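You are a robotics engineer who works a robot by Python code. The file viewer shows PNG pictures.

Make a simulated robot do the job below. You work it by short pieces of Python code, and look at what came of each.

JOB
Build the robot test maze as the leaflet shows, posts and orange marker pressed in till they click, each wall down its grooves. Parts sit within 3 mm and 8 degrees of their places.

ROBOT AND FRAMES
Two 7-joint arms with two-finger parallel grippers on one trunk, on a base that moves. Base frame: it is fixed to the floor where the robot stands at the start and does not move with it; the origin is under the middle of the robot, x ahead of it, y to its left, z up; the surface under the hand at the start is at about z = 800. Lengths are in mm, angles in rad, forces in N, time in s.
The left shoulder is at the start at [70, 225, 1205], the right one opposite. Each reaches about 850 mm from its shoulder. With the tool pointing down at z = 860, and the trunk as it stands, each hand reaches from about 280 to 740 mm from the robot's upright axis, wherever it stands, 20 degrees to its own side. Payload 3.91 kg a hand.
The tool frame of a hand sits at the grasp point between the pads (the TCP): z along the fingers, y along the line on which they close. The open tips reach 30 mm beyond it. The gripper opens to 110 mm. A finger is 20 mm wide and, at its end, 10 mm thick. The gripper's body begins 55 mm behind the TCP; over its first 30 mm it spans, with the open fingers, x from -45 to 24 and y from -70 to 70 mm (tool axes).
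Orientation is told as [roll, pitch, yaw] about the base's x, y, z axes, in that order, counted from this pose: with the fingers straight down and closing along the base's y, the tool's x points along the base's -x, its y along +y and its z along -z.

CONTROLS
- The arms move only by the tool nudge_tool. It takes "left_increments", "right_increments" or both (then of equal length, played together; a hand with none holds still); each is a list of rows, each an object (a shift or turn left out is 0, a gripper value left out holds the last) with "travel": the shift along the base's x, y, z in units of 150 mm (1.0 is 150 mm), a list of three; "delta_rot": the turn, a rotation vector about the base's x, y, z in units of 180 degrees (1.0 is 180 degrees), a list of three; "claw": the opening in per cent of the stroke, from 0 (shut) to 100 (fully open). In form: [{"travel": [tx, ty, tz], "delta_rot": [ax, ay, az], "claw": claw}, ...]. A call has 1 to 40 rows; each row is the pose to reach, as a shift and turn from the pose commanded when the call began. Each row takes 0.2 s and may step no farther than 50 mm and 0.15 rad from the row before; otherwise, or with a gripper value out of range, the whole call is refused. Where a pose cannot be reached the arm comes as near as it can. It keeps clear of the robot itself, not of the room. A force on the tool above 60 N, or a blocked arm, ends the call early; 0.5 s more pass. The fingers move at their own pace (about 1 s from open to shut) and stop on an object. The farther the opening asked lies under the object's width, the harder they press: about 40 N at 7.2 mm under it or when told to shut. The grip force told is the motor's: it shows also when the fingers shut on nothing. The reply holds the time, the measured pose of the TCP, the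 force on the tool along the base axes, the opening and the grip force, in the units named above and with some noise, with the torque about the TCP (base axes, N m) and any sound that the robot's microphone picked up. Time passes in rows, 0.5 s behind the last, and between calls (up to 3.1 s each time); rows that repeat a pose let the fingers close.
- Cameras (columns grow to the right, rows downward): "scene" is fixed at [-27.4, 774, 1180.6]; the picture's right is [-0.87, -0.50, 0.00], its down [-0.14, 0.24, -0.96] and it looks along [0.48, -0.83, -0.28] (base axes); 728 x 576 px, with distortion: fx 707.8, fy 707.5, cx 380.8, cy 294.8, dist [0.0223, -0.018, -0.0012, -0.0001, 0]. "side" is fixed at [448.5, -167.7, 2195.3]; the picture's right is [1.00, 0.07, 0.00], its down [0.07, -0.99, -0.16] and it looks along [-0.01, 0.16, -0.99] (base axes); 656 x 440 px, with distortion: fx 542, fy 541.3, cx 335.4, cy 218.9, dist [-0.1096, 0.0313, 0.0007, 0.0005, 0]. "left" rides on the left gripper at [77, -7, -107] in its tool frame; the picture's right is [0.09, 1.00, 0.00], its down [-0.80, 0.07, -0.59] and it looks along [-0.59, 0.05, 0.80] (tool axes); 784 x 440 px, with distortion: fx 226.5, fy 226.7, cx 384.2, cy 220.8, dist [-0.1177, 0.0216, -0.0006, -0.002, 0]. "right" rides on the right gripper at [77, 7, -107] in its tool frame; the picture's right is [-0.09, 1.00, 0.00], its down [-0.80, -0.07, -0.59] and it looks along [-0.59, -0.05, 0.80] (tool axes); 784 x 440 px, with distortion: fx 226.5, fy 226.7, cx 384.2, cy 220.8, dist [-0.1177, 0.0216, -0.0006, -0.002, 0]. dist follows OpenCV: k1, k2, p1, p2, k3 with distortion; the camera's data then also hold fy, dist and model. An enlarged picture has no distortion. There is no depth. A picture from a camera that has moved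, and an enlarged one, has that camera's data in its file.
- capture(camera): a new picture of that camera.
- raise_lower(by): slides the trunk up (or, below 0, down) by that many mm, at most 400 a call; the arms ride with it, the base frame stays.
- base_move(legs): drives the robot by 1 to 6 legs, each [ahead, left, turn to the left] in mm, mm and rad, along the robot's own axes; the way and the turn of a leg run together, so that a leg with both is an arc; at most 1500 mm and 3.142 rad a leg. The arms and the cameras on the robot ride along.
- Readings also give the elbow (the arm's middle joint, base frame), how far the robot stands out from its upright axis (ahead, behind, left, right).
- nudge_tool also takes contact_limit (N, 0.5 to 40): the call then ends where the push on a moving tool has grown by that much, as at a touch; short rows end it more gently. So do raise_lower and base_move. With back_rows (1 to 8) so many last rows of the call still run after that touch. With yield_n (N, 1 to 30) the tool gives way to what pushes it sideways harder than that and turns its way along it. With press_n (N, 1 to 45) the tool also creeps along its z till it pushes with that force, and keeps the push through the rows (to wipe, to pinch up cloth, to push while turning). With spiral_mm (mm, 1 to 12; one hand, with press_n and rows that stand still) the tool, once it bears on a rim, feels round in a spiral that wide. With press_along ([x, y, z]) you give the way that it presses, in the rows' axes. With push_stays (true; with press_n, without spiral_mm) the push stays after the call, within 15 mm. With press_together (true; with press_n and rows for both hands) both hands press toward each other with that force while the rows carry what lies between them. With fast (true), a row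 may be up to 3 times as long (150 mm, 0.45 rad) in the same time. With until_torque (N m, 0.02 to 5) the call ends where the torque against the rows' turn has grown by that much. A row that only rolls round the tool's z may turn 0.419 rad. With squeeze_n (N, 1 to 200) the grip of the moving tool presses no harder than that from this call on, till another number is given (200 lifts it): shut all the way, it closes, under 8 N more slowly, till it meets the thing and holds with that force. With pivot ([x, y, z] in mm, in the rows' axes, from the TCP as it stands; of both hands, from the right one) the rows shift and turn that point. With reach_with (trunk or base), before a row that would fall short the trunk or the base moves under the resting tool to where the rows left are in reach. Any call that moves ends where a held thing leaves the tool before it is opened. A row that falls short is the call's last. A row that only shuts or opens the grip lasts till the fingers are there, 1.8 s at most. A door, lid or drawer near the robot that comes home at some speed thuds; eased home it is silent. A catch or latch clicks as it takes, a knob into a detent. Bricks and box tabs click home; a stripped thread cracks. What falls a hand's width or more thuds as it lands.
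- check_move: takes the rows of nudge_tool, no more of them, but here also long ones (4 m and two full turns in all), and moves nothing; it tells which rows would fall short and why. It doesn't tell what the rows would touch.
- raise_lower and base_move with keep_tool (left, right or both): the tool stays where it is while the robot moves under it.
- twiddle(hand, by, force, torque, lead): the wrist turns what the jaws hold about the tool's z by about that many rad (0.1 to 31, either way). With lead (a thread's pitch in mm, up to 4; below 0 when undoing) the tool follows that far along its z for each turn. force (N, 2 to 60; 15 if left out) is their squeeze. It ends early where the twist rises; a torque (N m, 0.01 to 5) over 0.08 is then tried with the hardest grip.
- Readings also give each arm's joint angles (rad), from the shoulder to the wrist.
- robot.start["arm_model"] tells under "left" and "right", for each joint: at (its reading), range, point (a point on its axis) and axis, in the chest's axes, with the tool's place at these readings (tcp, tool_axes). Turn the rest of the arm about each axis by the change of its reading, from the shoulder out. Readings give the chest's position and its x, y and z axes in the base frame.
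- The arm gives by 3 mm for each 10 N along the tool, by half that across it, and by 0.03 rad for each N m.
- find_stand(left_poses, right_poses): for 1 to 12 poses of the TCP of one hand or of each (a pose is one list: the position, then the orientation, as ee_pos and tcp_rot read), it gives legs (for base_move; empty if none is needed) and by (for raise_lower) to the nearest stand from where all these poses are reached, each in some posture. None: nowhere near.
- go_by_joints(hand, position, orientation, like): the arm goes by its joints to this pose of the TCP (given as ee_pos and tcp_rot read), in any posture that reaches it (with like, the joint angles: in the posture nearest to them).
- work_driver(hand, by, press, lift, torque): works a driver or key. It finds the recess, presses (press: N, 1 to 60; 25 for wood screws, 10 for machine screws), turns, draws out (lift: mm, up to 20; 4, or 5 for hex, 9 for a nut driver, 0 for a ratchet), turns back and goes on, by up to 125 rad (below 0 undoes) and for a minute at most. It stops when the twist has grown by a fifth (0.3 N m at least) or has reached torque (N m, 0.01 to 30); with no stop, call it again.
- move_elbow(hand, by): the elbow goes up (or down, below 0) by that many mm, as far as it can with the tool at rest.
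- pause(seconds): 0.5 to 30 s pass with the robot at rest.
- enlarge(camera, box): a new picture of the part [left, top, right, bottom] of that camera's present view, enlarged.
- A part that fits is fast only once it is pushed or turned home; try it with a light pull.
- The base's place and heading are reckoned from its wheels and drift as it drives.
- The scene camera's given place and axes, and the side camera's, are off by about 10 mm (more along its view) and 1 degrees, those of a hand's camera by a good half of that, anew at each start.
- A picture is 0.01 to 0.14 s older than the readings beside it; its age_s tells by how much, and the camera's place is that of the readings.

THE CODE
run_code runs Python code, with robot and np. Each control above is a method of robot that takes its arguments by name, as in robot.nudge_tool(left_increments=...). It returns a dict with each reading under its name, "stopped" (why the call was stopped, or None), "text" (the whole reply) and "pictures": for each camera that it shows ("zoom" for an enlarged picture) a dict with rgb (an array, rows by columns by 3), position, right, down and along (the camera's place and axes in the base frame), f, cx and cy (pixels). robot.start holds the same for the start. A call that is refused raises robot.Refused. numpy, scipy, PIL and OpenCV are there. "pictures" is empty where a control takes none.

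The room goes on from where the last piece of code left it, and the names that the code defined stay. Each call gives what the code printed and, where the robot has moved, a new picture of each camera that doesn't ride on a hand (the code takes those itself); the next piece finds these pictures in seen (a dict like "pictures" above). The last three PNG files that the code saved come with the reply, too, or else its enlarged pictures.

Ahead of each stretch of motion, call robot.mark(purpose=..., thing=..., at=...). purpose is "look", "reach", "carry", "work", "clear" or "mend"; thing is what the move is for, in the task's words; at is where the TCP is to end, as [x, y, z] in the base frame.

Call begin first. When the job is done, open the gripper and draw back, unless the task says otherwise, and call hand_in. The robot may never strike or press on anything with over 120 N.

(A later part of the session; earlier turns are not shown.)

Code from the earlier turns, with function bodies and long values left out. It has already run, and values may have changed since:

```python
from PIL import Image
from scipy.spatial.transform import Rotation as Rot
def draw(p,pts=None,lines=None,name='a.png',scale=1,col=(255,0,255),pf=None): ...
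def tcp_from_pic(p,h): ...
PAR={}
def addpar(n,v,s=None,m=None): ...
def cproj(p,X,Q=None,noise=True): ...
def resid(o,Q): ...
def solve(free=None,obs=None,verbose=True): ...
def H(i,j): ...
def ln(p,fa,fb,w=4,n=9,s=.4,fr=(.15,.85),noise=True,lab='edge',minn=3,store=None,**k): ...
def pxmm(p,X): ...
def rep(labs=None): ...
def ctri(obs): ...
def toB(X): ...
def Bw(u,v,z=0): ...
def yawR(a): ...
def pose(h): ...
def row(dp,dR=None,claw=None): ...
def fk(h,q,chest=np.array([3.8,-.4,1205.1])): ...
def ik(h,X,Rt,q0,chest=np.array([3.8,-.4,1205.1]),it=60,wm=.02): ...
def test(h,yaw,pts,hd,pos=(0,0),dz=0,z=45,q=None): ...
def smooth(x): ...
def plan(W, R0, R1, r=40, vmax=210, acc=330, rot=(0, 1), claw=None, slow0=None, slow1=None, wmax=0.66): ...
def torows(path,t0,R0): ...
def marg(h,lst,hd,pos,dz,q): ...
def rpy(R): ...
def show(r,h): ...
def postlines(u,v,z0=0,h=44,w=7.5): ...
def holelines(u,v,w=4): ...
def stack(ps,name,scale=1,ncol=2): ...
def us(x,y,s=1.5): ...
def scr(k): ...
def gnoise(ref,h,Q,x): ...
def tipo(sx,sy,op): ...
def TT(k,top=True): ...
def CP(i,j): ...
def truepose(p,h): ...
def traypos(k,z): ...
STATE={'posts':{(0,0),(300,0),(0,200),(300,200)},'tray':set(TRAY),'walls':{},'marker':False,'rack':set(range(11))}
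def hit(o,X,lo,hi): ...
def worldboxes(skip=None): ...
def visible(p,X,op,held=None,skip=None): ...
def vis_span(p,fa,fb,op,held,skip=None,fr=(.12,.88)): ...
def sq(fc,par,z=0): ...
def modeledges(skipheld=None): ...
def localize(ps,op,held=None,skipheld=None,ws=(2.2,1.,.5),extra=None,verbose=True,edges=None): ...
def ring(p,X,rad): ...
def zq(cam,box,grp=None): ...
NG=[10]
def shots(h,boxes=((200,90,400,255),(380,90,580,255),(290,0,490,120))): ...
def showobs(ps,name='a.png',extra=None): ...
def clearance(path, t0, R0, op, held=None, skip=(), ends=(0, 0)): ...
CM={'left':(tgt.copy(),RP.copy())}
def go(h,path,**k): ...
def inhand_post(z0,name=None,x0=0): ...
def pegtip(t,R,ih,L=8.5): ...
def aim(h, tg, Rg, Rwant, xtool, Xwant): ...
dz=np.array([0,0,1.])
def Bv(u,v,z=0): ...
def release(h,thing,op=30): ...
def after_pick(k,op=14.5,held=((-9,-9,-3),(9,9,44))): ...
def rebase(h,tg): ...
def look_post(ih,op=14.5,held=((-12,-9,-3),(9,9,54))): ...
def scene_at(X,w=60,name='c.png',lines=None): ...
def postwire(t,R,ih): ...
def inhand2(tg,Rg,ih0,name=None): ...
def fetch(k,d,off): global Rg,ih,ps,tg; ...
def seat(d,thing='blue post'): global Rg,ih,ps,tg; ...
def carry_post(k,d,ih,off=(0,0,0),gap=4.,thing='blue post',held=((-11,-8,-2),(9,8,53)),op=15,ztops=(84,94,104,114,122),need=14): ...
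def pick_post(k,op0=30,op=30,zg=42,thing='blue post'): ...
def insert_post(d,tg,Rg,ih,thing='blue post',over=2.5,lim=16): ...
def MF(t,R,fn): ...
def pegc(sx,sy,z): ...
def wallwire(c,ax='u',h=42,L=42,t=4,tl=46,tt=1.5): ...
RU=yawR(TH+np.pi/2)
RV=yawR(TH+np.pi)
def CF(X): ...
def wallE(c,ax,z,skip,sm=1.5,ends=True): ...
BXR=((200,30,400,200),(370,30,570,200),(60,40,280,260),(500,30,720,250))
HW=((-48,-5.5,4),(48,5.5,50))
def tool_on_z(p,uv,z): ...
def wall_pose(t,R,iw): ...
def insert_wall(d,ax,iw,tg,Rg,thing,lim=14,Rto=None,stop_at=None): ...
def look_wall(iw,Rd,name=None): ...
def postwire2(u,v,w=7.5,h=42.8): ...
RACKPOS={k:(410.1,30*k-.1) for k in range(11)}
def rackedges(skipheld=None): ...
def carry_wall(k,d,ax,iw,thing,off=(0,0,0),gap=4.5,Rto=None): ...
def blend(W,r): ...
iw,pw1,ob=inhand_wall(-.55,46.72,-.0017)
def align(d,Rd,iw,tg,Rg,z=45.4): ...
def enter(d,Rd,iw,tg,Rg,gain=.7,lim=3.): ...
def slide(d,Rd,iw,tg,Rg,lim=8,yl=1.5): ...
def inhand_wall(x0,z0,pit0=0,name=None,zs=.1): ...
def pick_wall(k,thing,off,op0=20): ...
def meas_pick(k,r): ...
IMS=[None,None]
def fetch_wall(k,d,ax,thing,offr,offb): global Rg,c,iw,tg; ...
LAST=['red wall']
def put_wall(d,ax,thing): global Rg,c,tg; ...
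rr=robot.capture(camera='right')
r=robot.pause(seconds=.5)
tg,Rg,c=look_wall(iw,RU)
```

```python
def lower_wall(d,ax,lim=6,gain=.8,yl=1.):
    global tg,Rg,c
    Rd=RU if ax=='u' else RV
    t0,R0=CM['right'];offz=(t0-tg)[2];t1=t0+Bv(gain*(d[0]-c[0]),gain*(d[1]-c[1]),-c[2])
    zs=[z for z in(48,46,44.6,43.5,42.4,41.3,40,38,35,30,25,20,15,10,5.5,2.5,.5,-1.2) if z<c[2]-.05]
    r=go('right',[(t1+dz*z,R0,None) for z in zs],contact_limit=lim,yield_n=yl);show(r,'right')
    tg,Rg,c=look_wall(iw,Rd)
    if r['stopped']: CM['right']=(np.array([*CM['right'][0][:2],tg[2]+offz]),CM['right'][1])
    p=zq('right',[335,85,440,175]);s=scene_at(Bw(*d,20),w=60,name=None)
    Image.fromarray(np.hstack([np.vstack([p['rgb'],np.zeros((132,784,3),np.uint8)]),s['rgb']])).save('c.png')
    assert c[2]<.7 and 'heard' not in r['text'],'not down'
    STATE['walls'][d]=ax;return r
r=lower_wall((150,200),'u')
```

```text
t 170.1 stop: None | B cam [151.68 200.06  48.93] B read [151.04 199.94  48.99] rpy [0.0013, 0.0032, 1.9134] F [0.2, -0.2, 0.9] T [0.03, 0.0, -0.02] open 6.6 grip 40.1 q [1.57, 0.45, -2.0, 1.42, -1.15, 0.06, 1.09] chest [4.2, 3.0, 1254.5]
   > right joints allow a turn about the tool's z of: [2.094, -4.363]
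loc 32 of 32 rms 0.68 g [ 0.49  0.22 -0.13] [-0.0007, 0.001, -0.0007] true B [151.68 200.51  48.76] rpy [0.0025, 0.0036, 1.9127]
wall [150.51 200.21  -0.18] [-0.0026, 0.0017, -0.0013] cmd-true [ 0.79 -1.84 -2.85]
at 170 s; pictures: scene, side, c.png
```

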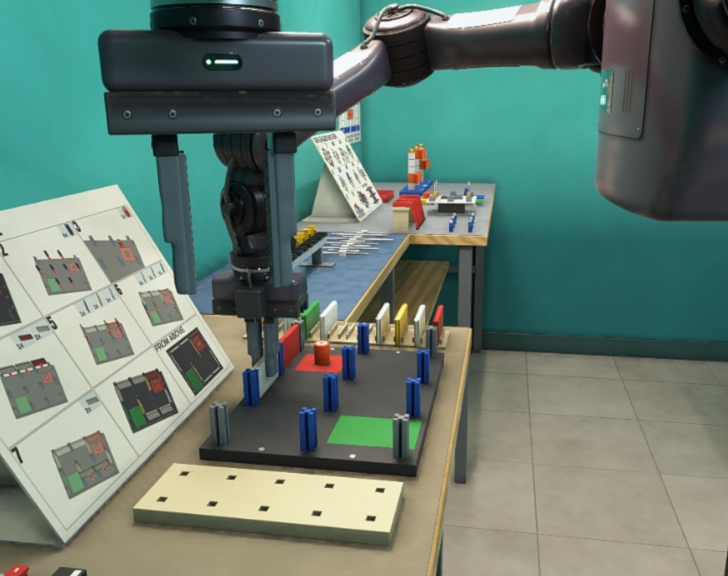

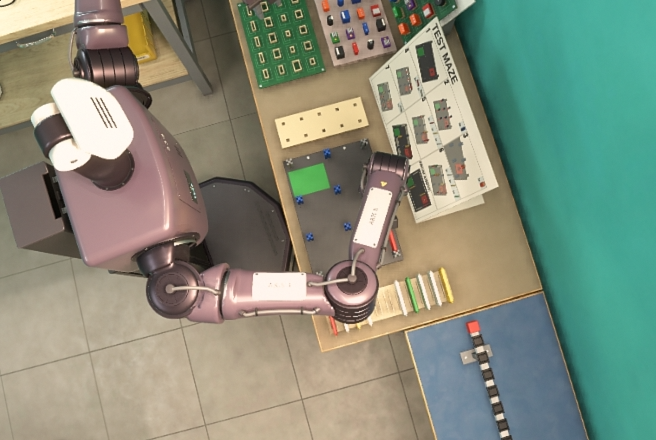

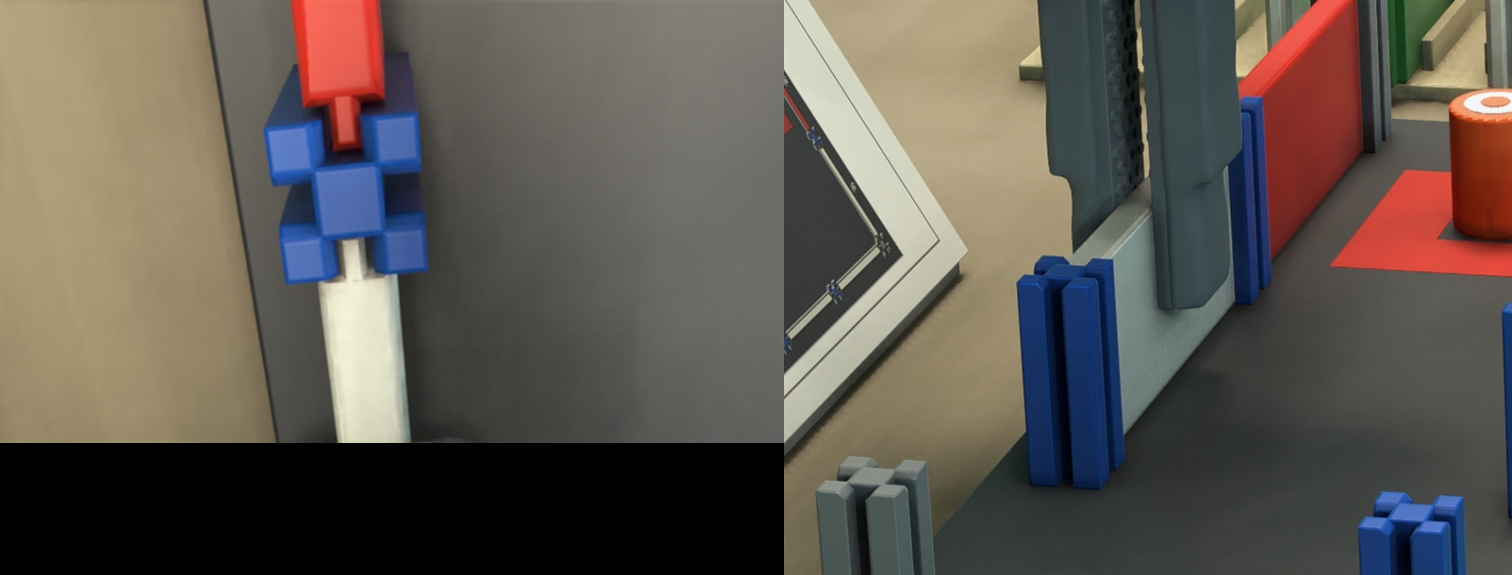

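```python
fetch_wall(6,(50,200),'u','white wall',(-.2,-1.,-.5),(.6,-1.2,-2.2))
```

```text
open 19.8 None []
rows 15 98 clear (2.6, ('w', 7), 13) (14.0, ('w', 6), 7) every row is in reach
t 175.0 stop: None | B cam [411.66 181.57  41.5 ] B read [411.86 181.13  40.69] rpy [0.0026, 0.0009, 1.9129] F [0.1, -0.3, 0.6] T [-0.04, 0.01, -0.01] open 6.6 grip 39.3 q [1.64, 1.05, -2.15, 1.51, -1.06, 0.06, 0.58] chest [4.6, 1.8, 1256.5]
   > right joints allow a turn about the tool's z of: [2.443, -3.665]
loc 43 of 43 rms 0.64 g [-0.95  0.81 -0.95] [0.0023, -0.0002, 0.0007] true B [410.34 181.    40.73] rpy [0.0017, -0.0012, 1.9136]
expected in tool [-0.18  1.02 49.73] 0.0012 cmd-true [-0.44 -2.1  -2.23]
wall in hand [-0.94  0.21 49.73] [-0.0, 0.0012, -0.0003] bot 0.0 top -0.8 vert 1.2 vert -1.6
rows 16 zb 64 clear (12.3, (100, 200), 10) (1.6, (100, 200), 15) every row is in reach
Traceback (most recent call last):
  File "code79", line 2, in <module>
    fetch_wall(6,(50,200),'u','white wall',(-.2,-1.,-.5),(.6,-1.2,-2.2))
    ~~~~~~~~~~^^^^^^^^^^^^^^^^^^^^^^^^^^^^^^^^^^^^^^^^^^^^^^^^^^^^^^^^^^
  File "code75", line 44, in fetch_wall
    carry_wall(k,d,ax,iw,thing,off=offb,gap=4.5)
    ~~~~~~~~~~^^^^^^^^^^^^^^^^^^^^^^^^^^^^^^^^^^
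  File "code70", line 38, in carry_wall
    assert c[0]>6 and c2[0]>2 and ck.startswith('every')
           ^^^^^^^^^^^^^^^^^^^^^^^^^^^^^^^^^^^^^^^^^^^^^
AssertionError
at 175 s; pictures: scene, side, 582_zoom.png, 583_zoom.png, 584_zoom.png
```

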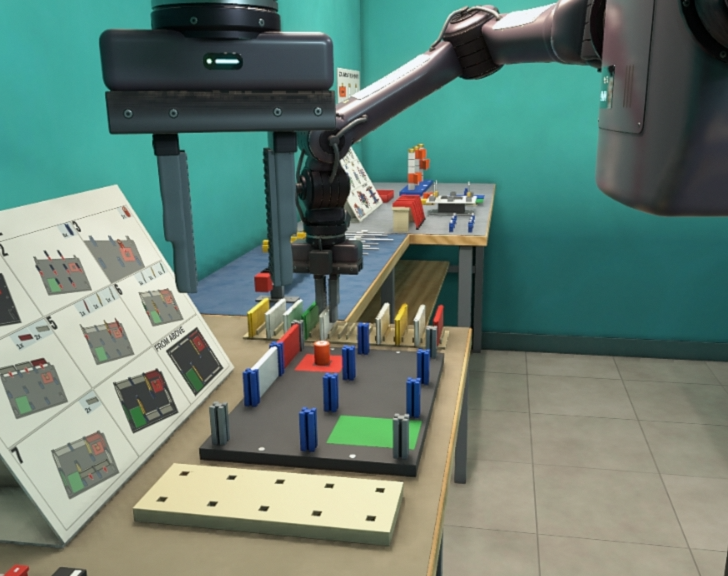

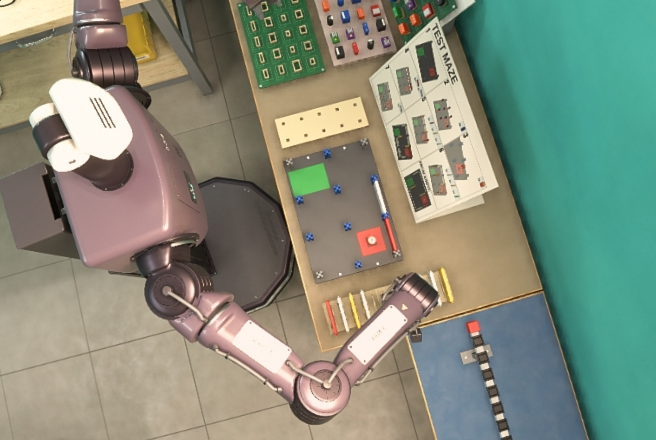

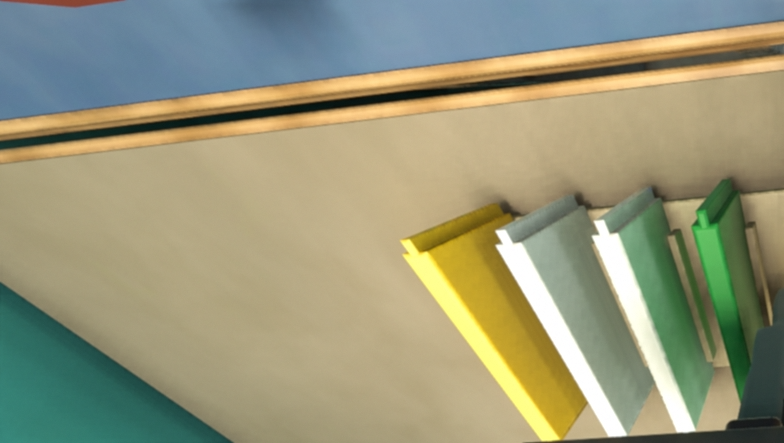

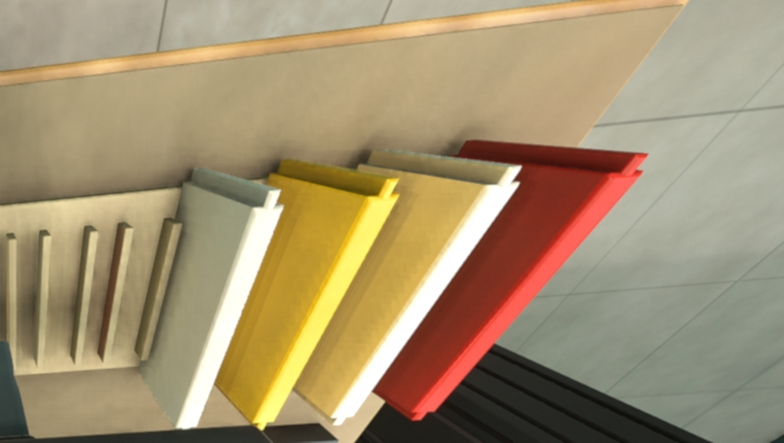

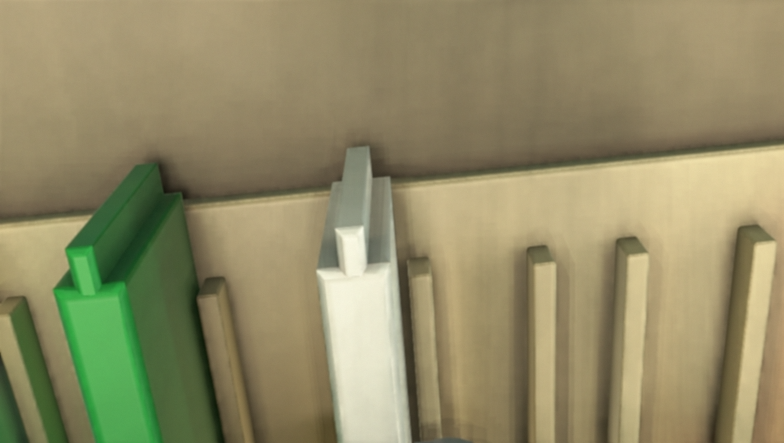

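```python
CM['right']=(CM['right'][0]-Bv(-.3,-1.4,-1.5),CM['right'][1])
def carry_look(k,d,ax,thing,offb):
    global iw,tg,Rg,c
    carry_wall(k,d,ax,iw,thing,off=offb,gap=4.5)
    iw2,IMS[1],ob=inhand_wall(iw[0],iw[2],iw[4]);stack(IMS,'a.png')
    tg,Rg,c=look_wall(iw,RU if ax=='u' else RV,'b.png')
def fetch_wall(k,d,ax,thing,offr=(0,0,0),offb=(.8,0,-.9)):
    global iw
    release('right',LAST[0],20);LAST[0]=thing
    iw=pick_wall(k,thing,offr);carry_look(k,d,ax,thing,offb)
carry_look(6,(50,200),'u','white wall',(.8,.1,-.9))
```

```text
rows 15 zb 64 clear (13.7, (100, 200), 9) (2.9, (100, 200), 14) every row is in reach
t 178.4 stop: None | B cam [ 50.6  200.38  98.41] B read [ 49.23 200.7   98.49] rpy [0.0035, 0.002, 1.912] F [-0.7, -0.2, 0.3] T [0.03, -0.01, -0.01] open 6.6 grip 40.2 q [1.64, 0.18, -1.96, 1.28, -1.22, 0.17, 1.23] chest [4.5, 4.3, 1257.3]
   > right joints allow a turn about the tool's z of: [1.92, -4.538]
wall in hand [-0.9   0.14 49.73] [0.0, 0.0011, -0.0008] bot 0.0 top -0.4 vert 1.4 vert -1.5
loc 38 of 38 rms 0.41 g [-0.94  0.42 -0.44] [0.002, -0.0006, 0.0019] true B [ 49.7  199.63  98.11] rpy [0.0022, 0.0004, 1.9139]
wall [ 48.77 199.31  48.38] [-0.0022, 0.0016, -0.0003] cmd-true [ 2.04  0.68 -0.98]
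at 178 s; pictures: scene, side, a.png, b.png
```

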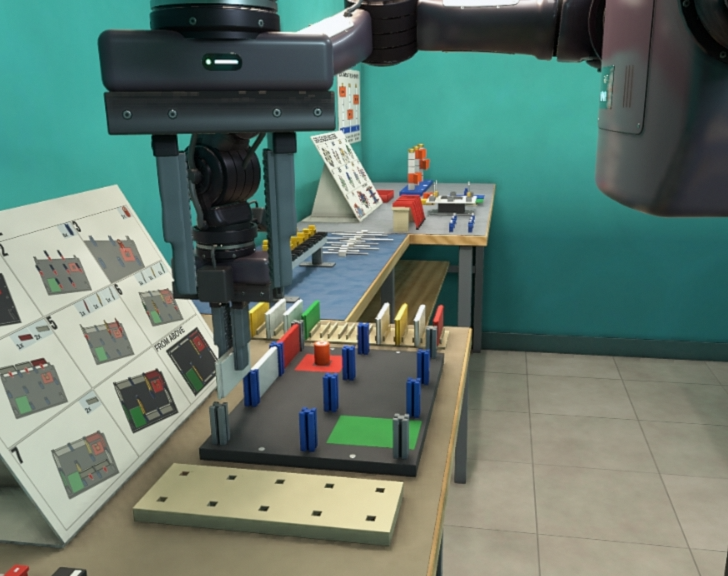

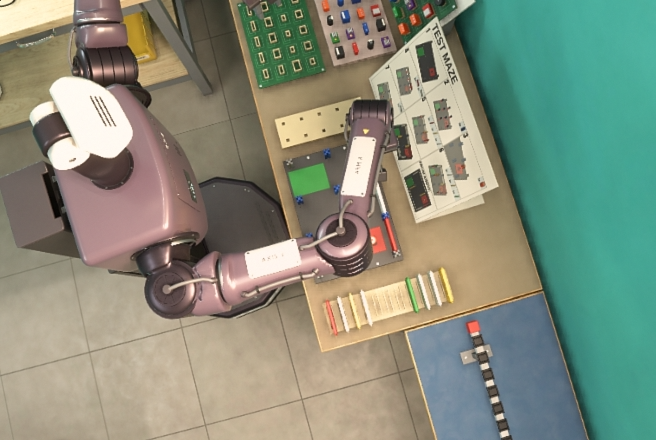

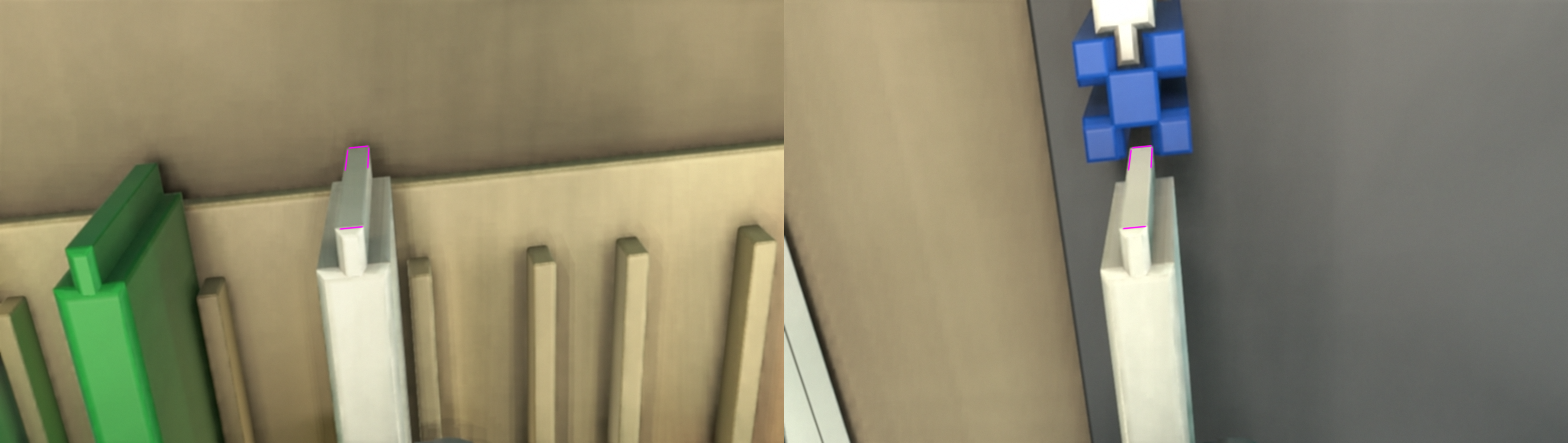

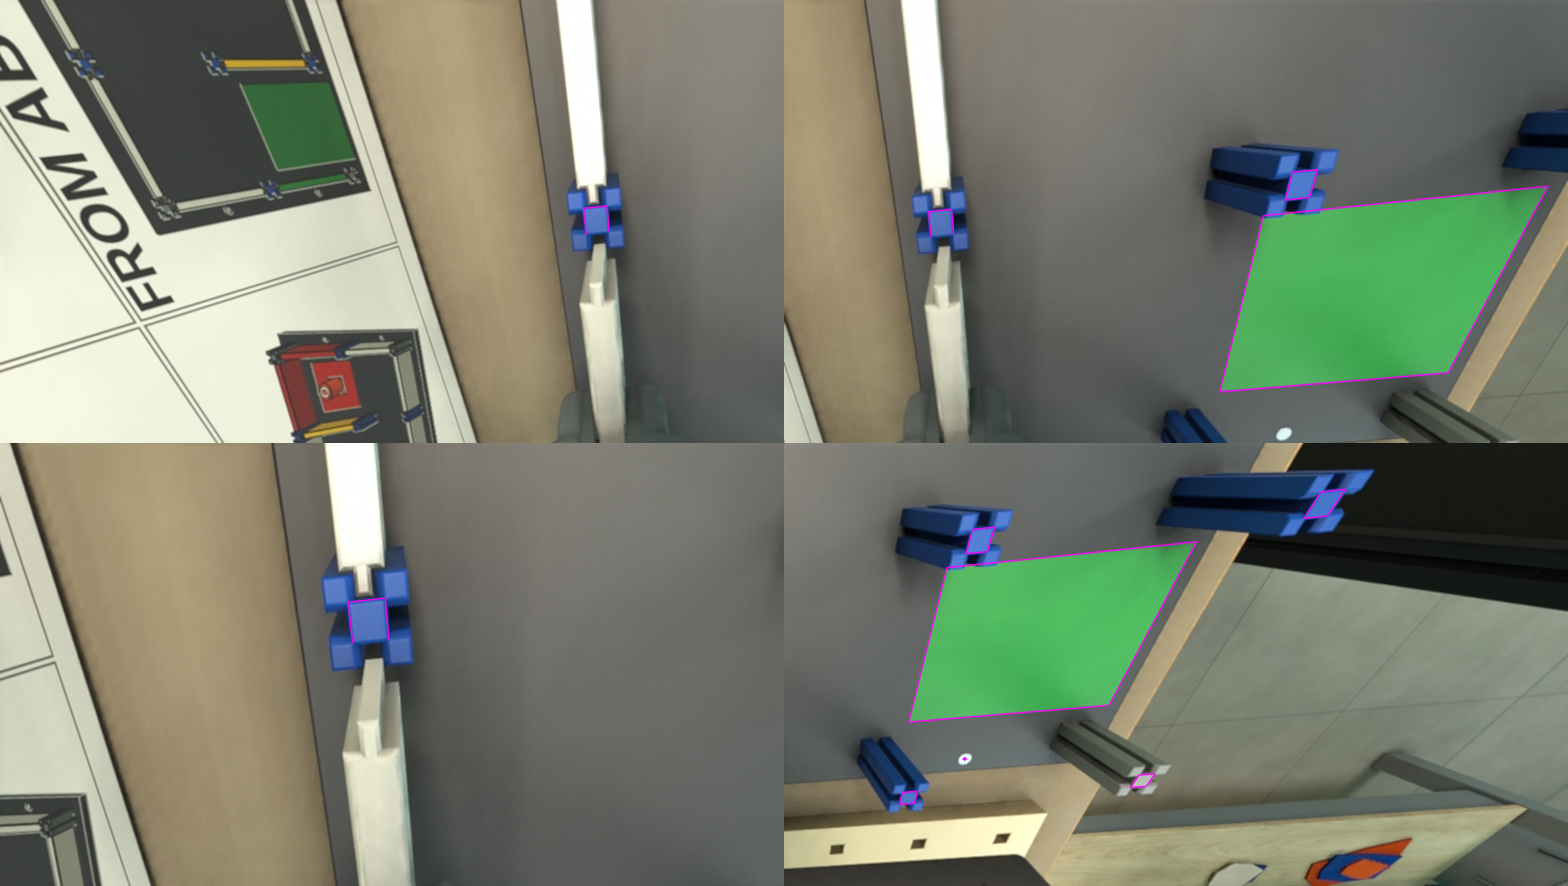

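```python
r=lower_wall((50,200),'u',gain=.7)
```

```text
t 182.3 stop: None | B cam [ 52.58 199.55  49.82] B read [ 50.99 199.96  49.39] rpy [0.0021, 0.0007, 1.9135] F [-0.2, -0.7, 1.8] T [0.01, -0.02, 0.01] open 6.6 grip 39.8 q [1.55, 0.15, -2.0, 1.21, -1.15, 0.12, 1.2] chest [4.2, 4.3, 1257.4]
   > right joints allow a turn about the tool's z of: [1.92, -4.538]
loc 28 of 28 rms 0.56 g [-0.1   1.76 -0.53] [0.0016, -0.0011, 0.0006] true B [ 50.77 200.16  49.38] rpy [0.0005, -0.0004, 1.9141]
wall [ 49.8  199.93  -0.35] [-0.0009, 0.0003, -0.0002] cmd-true [ 1.84  0.63 -1.83]
at 182 s; pictures: scene, side, c.png
```

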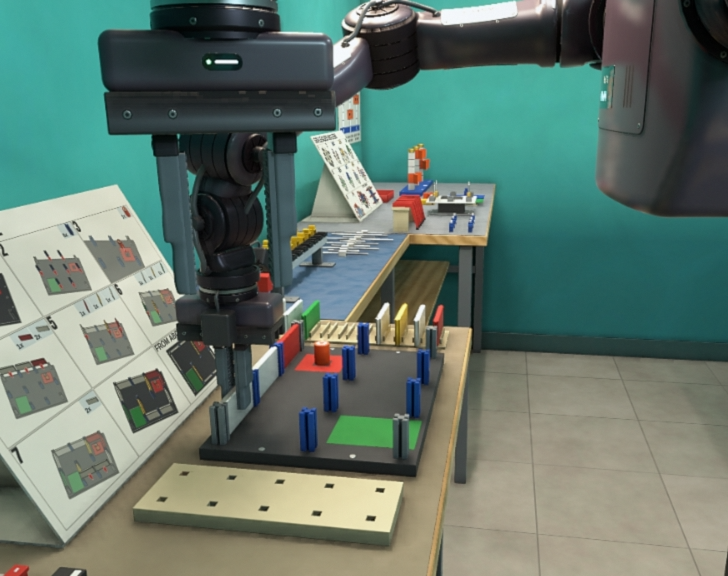

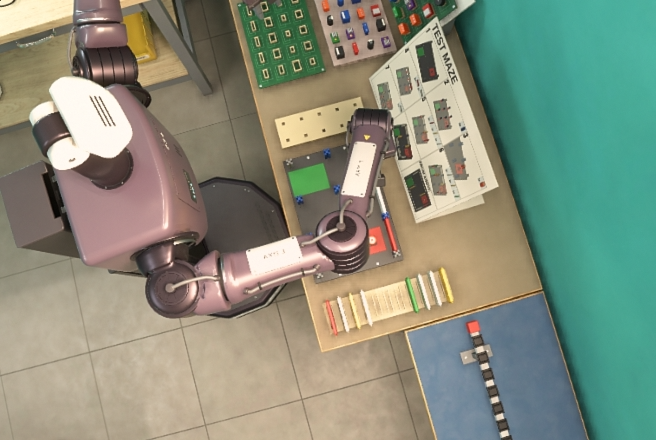

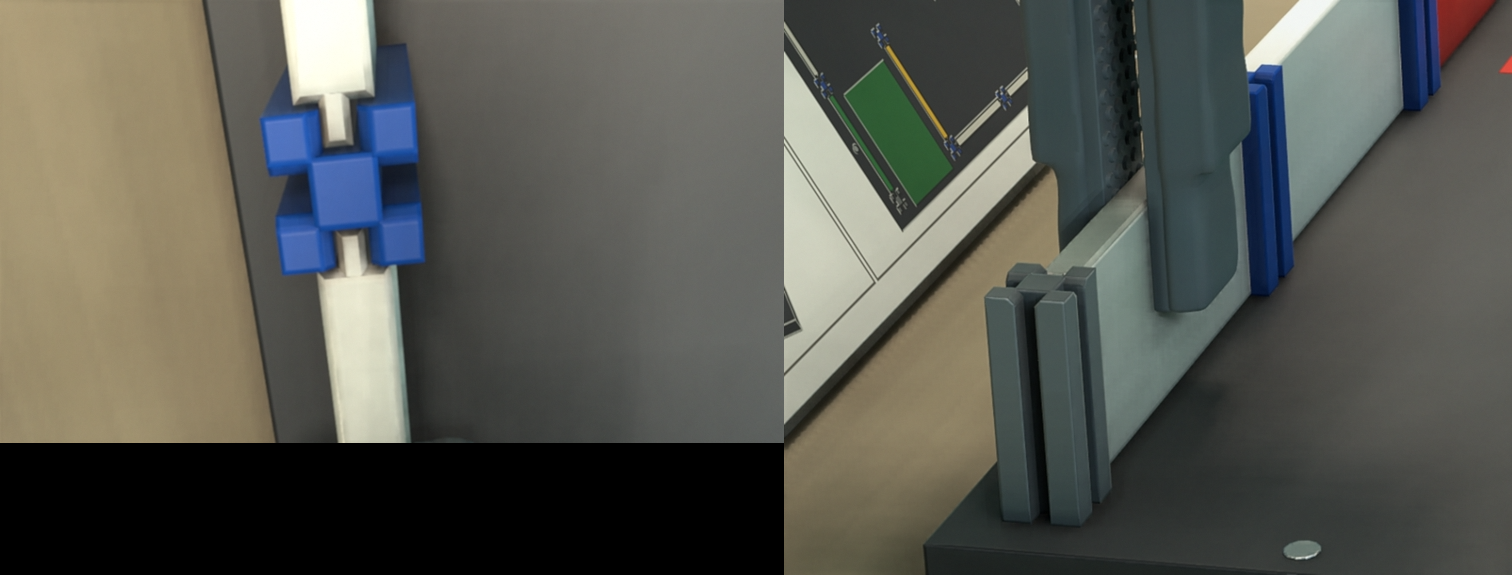

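```python
fetch_wall(0,(300,150),'v','red wall',(0,0,0),(.5,0,-.5))
```

```text
open 19.6 None []
rows 18 98 clear (3.0, ('w', 1), 16) (16.3, (50, 200), 0) every row is in reach
t 187.7 stop: None | B cam [411.48  -1.94  41.65] B read [410.64  -2.07  41.79] rpy [0.0025, 0.0016, 1.914] F [0.4, -0.9, 0.4] T [0.01, -0.03, -0.02] open 6.8 grip 40.3 q [1.65, 1.59, -2.18, 2.14, -1.12, -0.28, 0.59] chest [3.7, 1.0, 1255.0]
   > right joints allow a turn about the tool's z of: [2.269, -3.491]
loc 31 of 31 rms 0.8 g [0.95 0.82 0.01] [0.001, 0.0015, 0.0004] true B [410.88  -0.92  41.75] rpy [0.0035, 0.0002, 1.9144]
expected in tool [-0.79 -1.   50.75] -0.0002 cmd-true [-0.78  0.82 -2.75]
wall in hand [-0.82  0.1  50.75] [0.0, -0.0002, -0.0011] bot 0.0 top 0.0 vert 1.3 vert -1.3
rows 19 zb 64 clear (13.7, (300, 100), 13) (3.3, (300, 100), 18) every row is in reach
t 191.9 stop: None | B cam [300.91 149.93  98.46] B read [299.89 148.46  99.09] rpy [-0.0019, 0.0044, -2.801] F [0.0, -0.1, -0.6] T [-0.01, 0.0, 0.0] open 6.7 grip 40.4 q [1.68, 0.99, -1.99, 1.81, -1.24, -0.02, -0.65] chest [4.9, 2.0, 1260.0]
   > right joints allow a turn about the tool's z of: [3.665, -2.443]
wall in hand [-0.85  0.09 50.74] [-0.0, -0.0002, -0.0012] bot 0.0 top 0.2 vert 0.7 vert -0.6
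loc 89 of 89 rms 0.4 g [-1.08  0.51  0.41] [0.0008, 0.0028, 0.0001] true B [299.89 148.83  99.07] rpy [-0.0036, 0.002, -2.8009]
wall [299.81 148.11  48.32] [0.004, -0.0005, -0.002] cmd-true [ 0.51  1.99 -0.52]
at 192 s; pictures: scene, side, a.png, b.png
```

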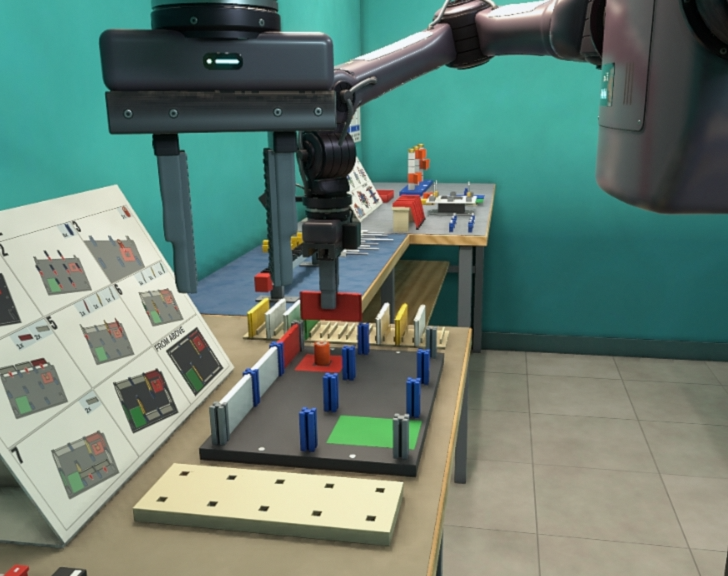

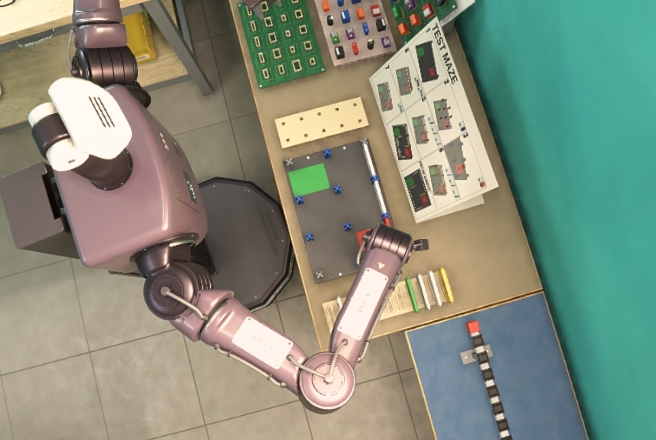

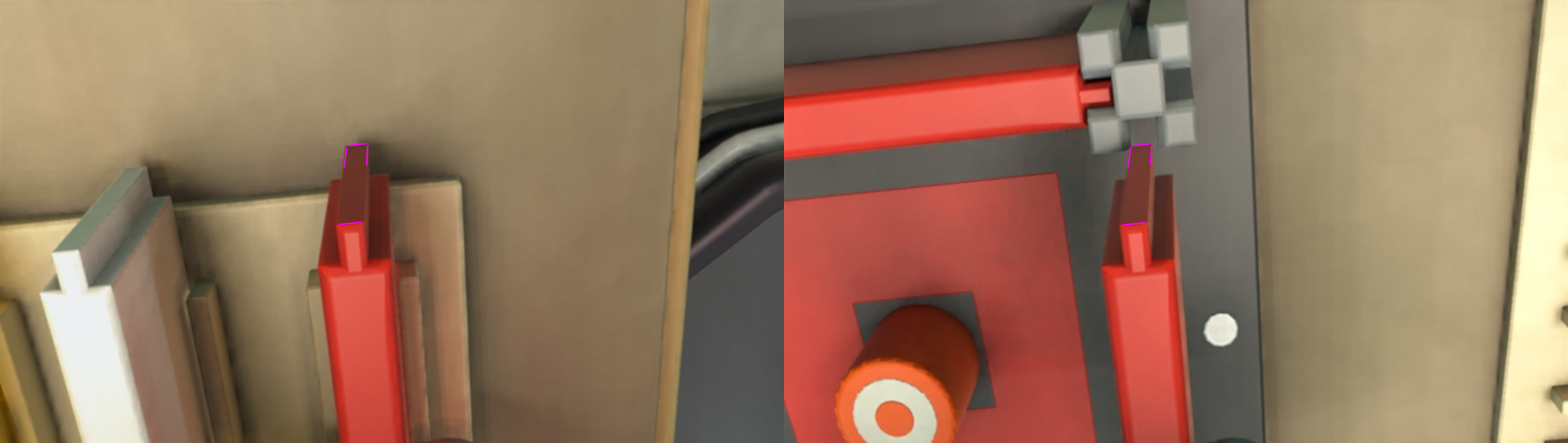

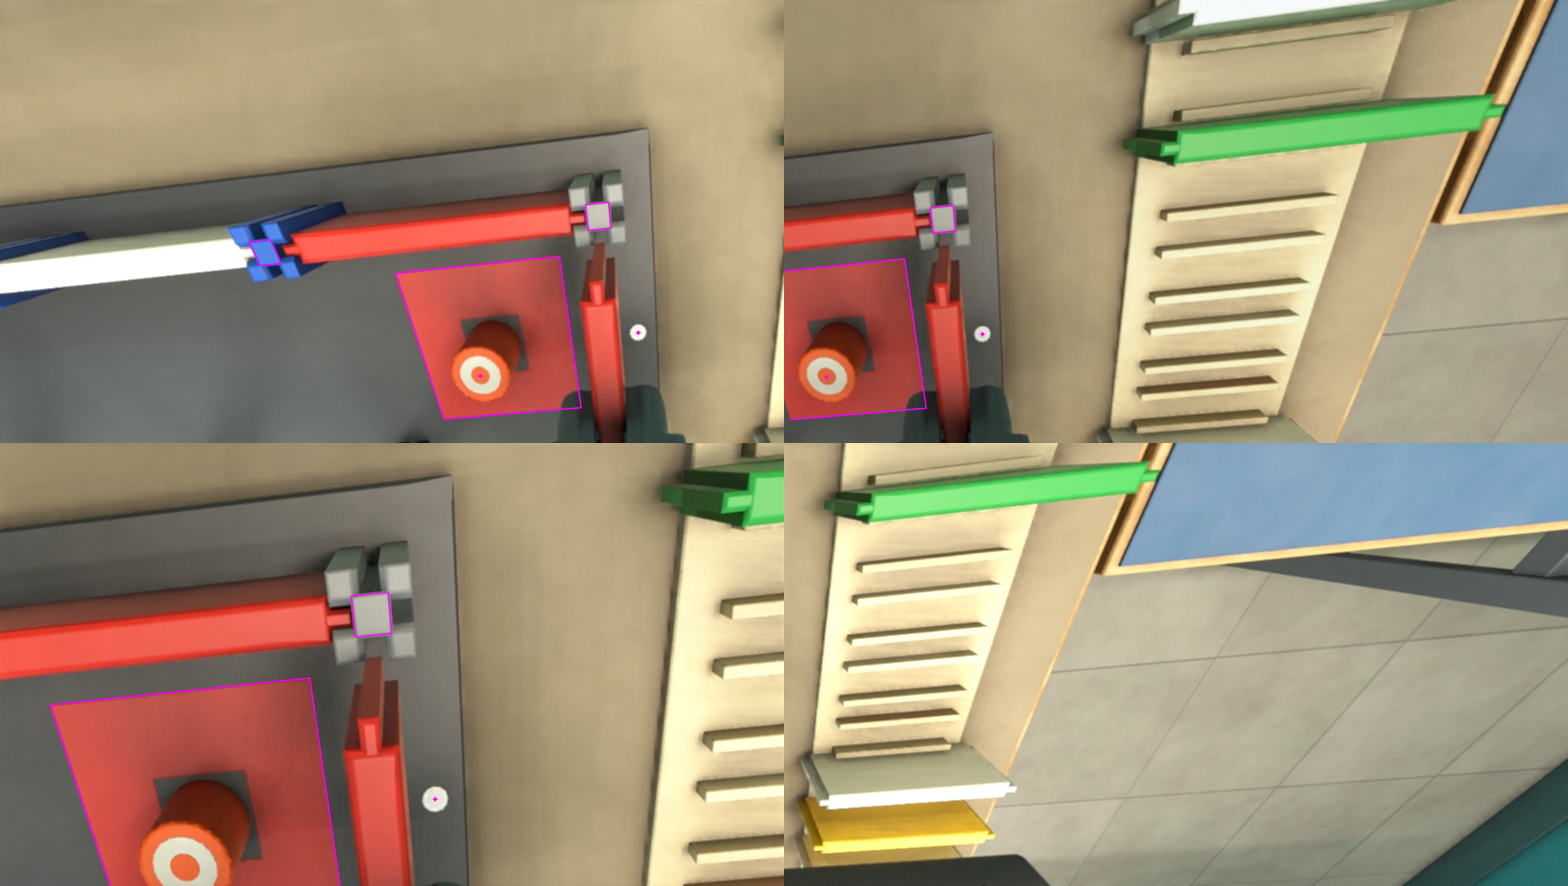

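```python
def wallface(tg,Rg,iw,y):
    cc,Rw=wall_pose(tg,Rg,iw);P=lambda x,yy,z:cc+Rw@np.array([x,yy,-z])
    return [[P(s*45.9,y*1.45,.7),P(s*45.9,y*1.45,41.2)] for s in(-1,1)]+[[P(s*41.6,y*4,.7),P(s*41.6,y*4,40.5)] for s in(-1,1)]+[[P(-41,y*4,0),P(41,y*4,0)]]
p=scene_at(Bw(300,150,55),w=45,name=None);draw(p,lines=wallface(tg,Rg,iw,-1),name='a.png',scale=1.5,pf=cproj);
```

```text
at 192 s; pictures: a.png
```

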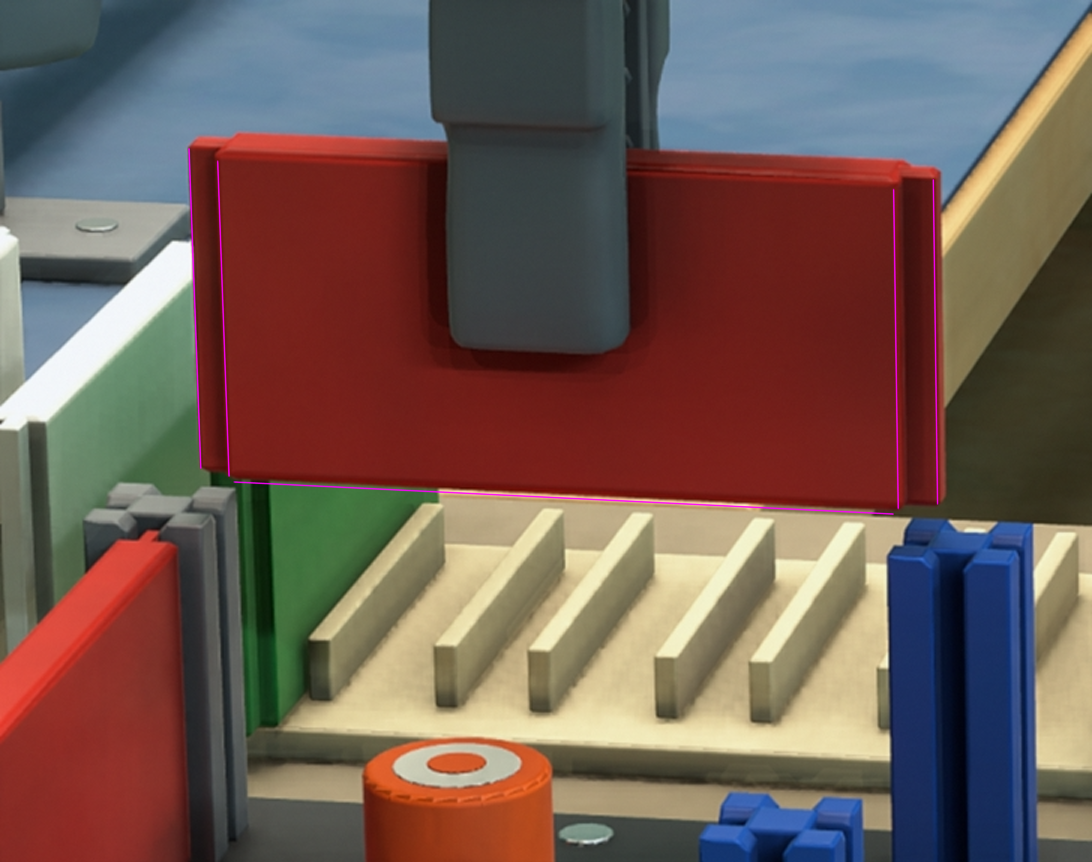

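```python
r=lower_wall((300,150),'v',gain=.85)
```

```text
t 195.9 stop: None | B cam [300.53 151.1   50.36] B read [301.91 151.13  49.59] rpy [-0.0011, 0.003, -2.8021] F [0.1, -0.1, 0.3] T [0.03, -0.04, 0.03] open 6.7 grip 40.1 q [1.58, 0.94, -2.01, 1.72, -1.13, -0.07, -0.69] chest [4.8, 2.1, 1260.0]
   > right joints allow a turn about the tool's z of: [3.84, -2.443]
loc 44 of 44 rms 0.6 g [ 0.13 -0.   -0.16] [0.0021, 0.0016, 0.0004] true B [300.34 151.12  50.29] rpy [-0.0036, 0.0022, -2.8017]
wall [300.26 150.42  -0.46] [0.004, -0.0007, -0.0028] cmd-true [ 0.22  1.3  -1.26]
at 196 s; pictures: scene, side, c.png
```

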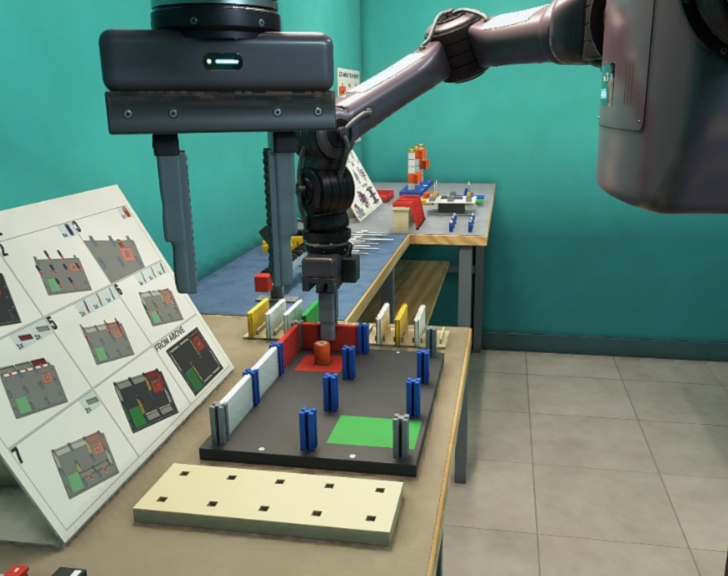

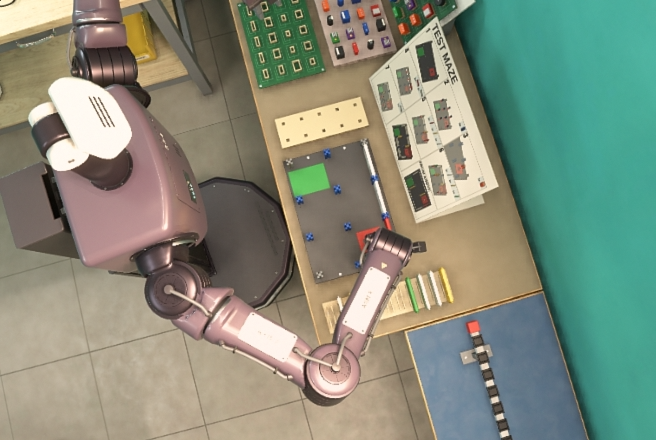

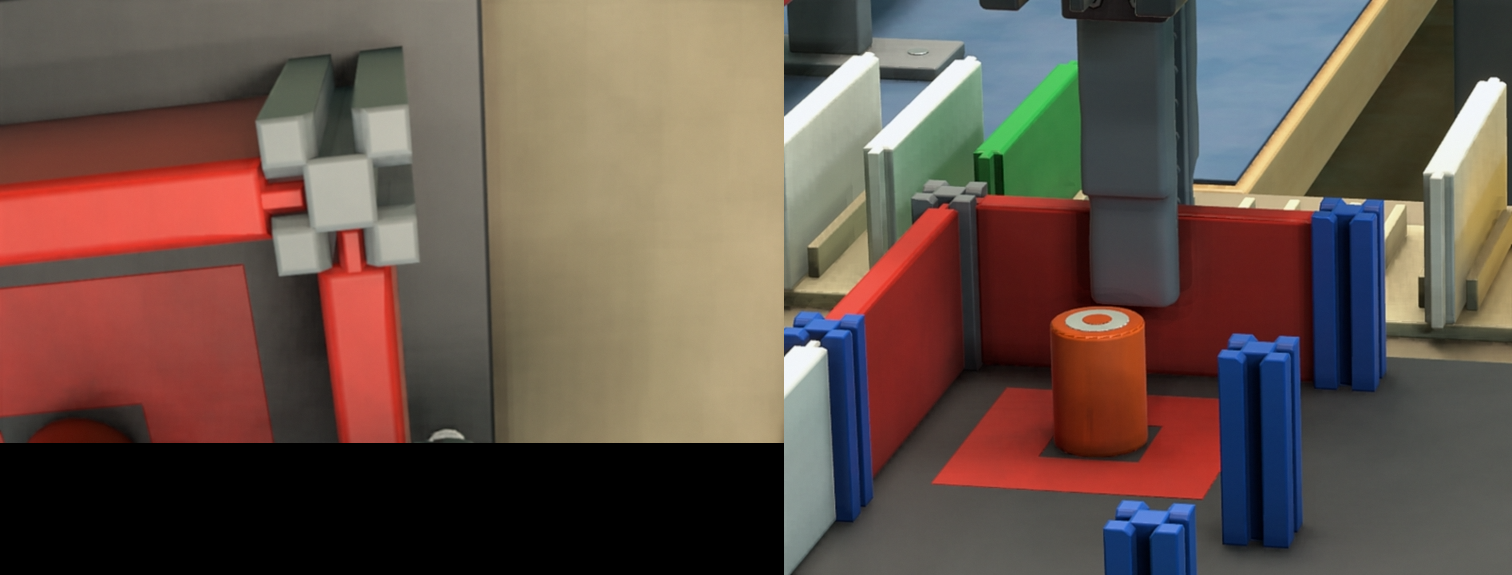

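```python
fetch_wall(10,(200,150),'v','yellow wall',(0,0,-.8),(.5,1.2,-.6))
```

```text
open 20.0 None []
rows 21 98 clear (2.2, ('w', 9), 19) (14.9, (300, 150), 0) every row is in reach
t 202.6 stop: None | B cam [410.93 300.09  39.32] B read [410.3  298.42  40.09] rpy [-0.0019, -0.0003, 1.9152] F [3.3, 0.7, 0.3] T [0.04, -0.14, -0.02] open 6.8 grip 40.5 q [1.42, 0.65, -1.92, 0.75, -1.17, 0.23, 0.28] chest [4.7, 1.5, 1265.6]
   > right joints allow a turn about the tool's z of: [2.967, -3.665]
loc 30 of 30 rms 0.85 g [-1.22  0.63  0.57] [0.0023, -0.0007, 0.0007] true B [409.71 299.27  40.06] rpy [-0.0033, -0.0022, 1.9159]
expected in tool [ 0.5  -0.47 49.06] 0.0022 cmd-true [ 0.39  0.63 -1.86]
wall in hand [-0.63  0.14 49.05] [0.0, 0.0021, -0.0008] bot 0.1 top -1.0 vert 1.3 vert -1.4
rows 20 zb 64 clear (13.7, (200, 200), 14) (3.2, (200, 200), 19) every row is in reach
t 207.7 stop: None | B cam [199.27 151.56  99.51] B read [199.18 151.05 100.49] rpy [0.0011, 0.0009, -2.7992] F [0.6, 0.8, -0.6] T [0.02, -0.01, -0.03] open 6.8 grip 40.0 q [1.7, 0.69, -2.03, 1.76, -1.19, 0.03, -0.4] chest [5.3, 3.6, 1262.6]
   > right joints allow a turn about the tool's z of: [3.491, -2.793]
wall in hand [ 0.73  0.29 49.06] [0.0001, 0.0021, 0.0003] bot -0.0 vert 0.3 vert -0.8
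loc 96 of 96 rms 0.48 g [-0.   -0.59 -0.5 ] [-0.0, 0.0024, 0.0001] true B [199.75 151.12  99.19] rpy [0.0003, -0.0014, -2.7991]
wall [199.9  150.43  50.14] [-0.0, -0.0008, -0.0005] cmd-true [ 0.61  0.71 -2.44]
at 208 s; pictures: scene, side, a.png, b.png
```

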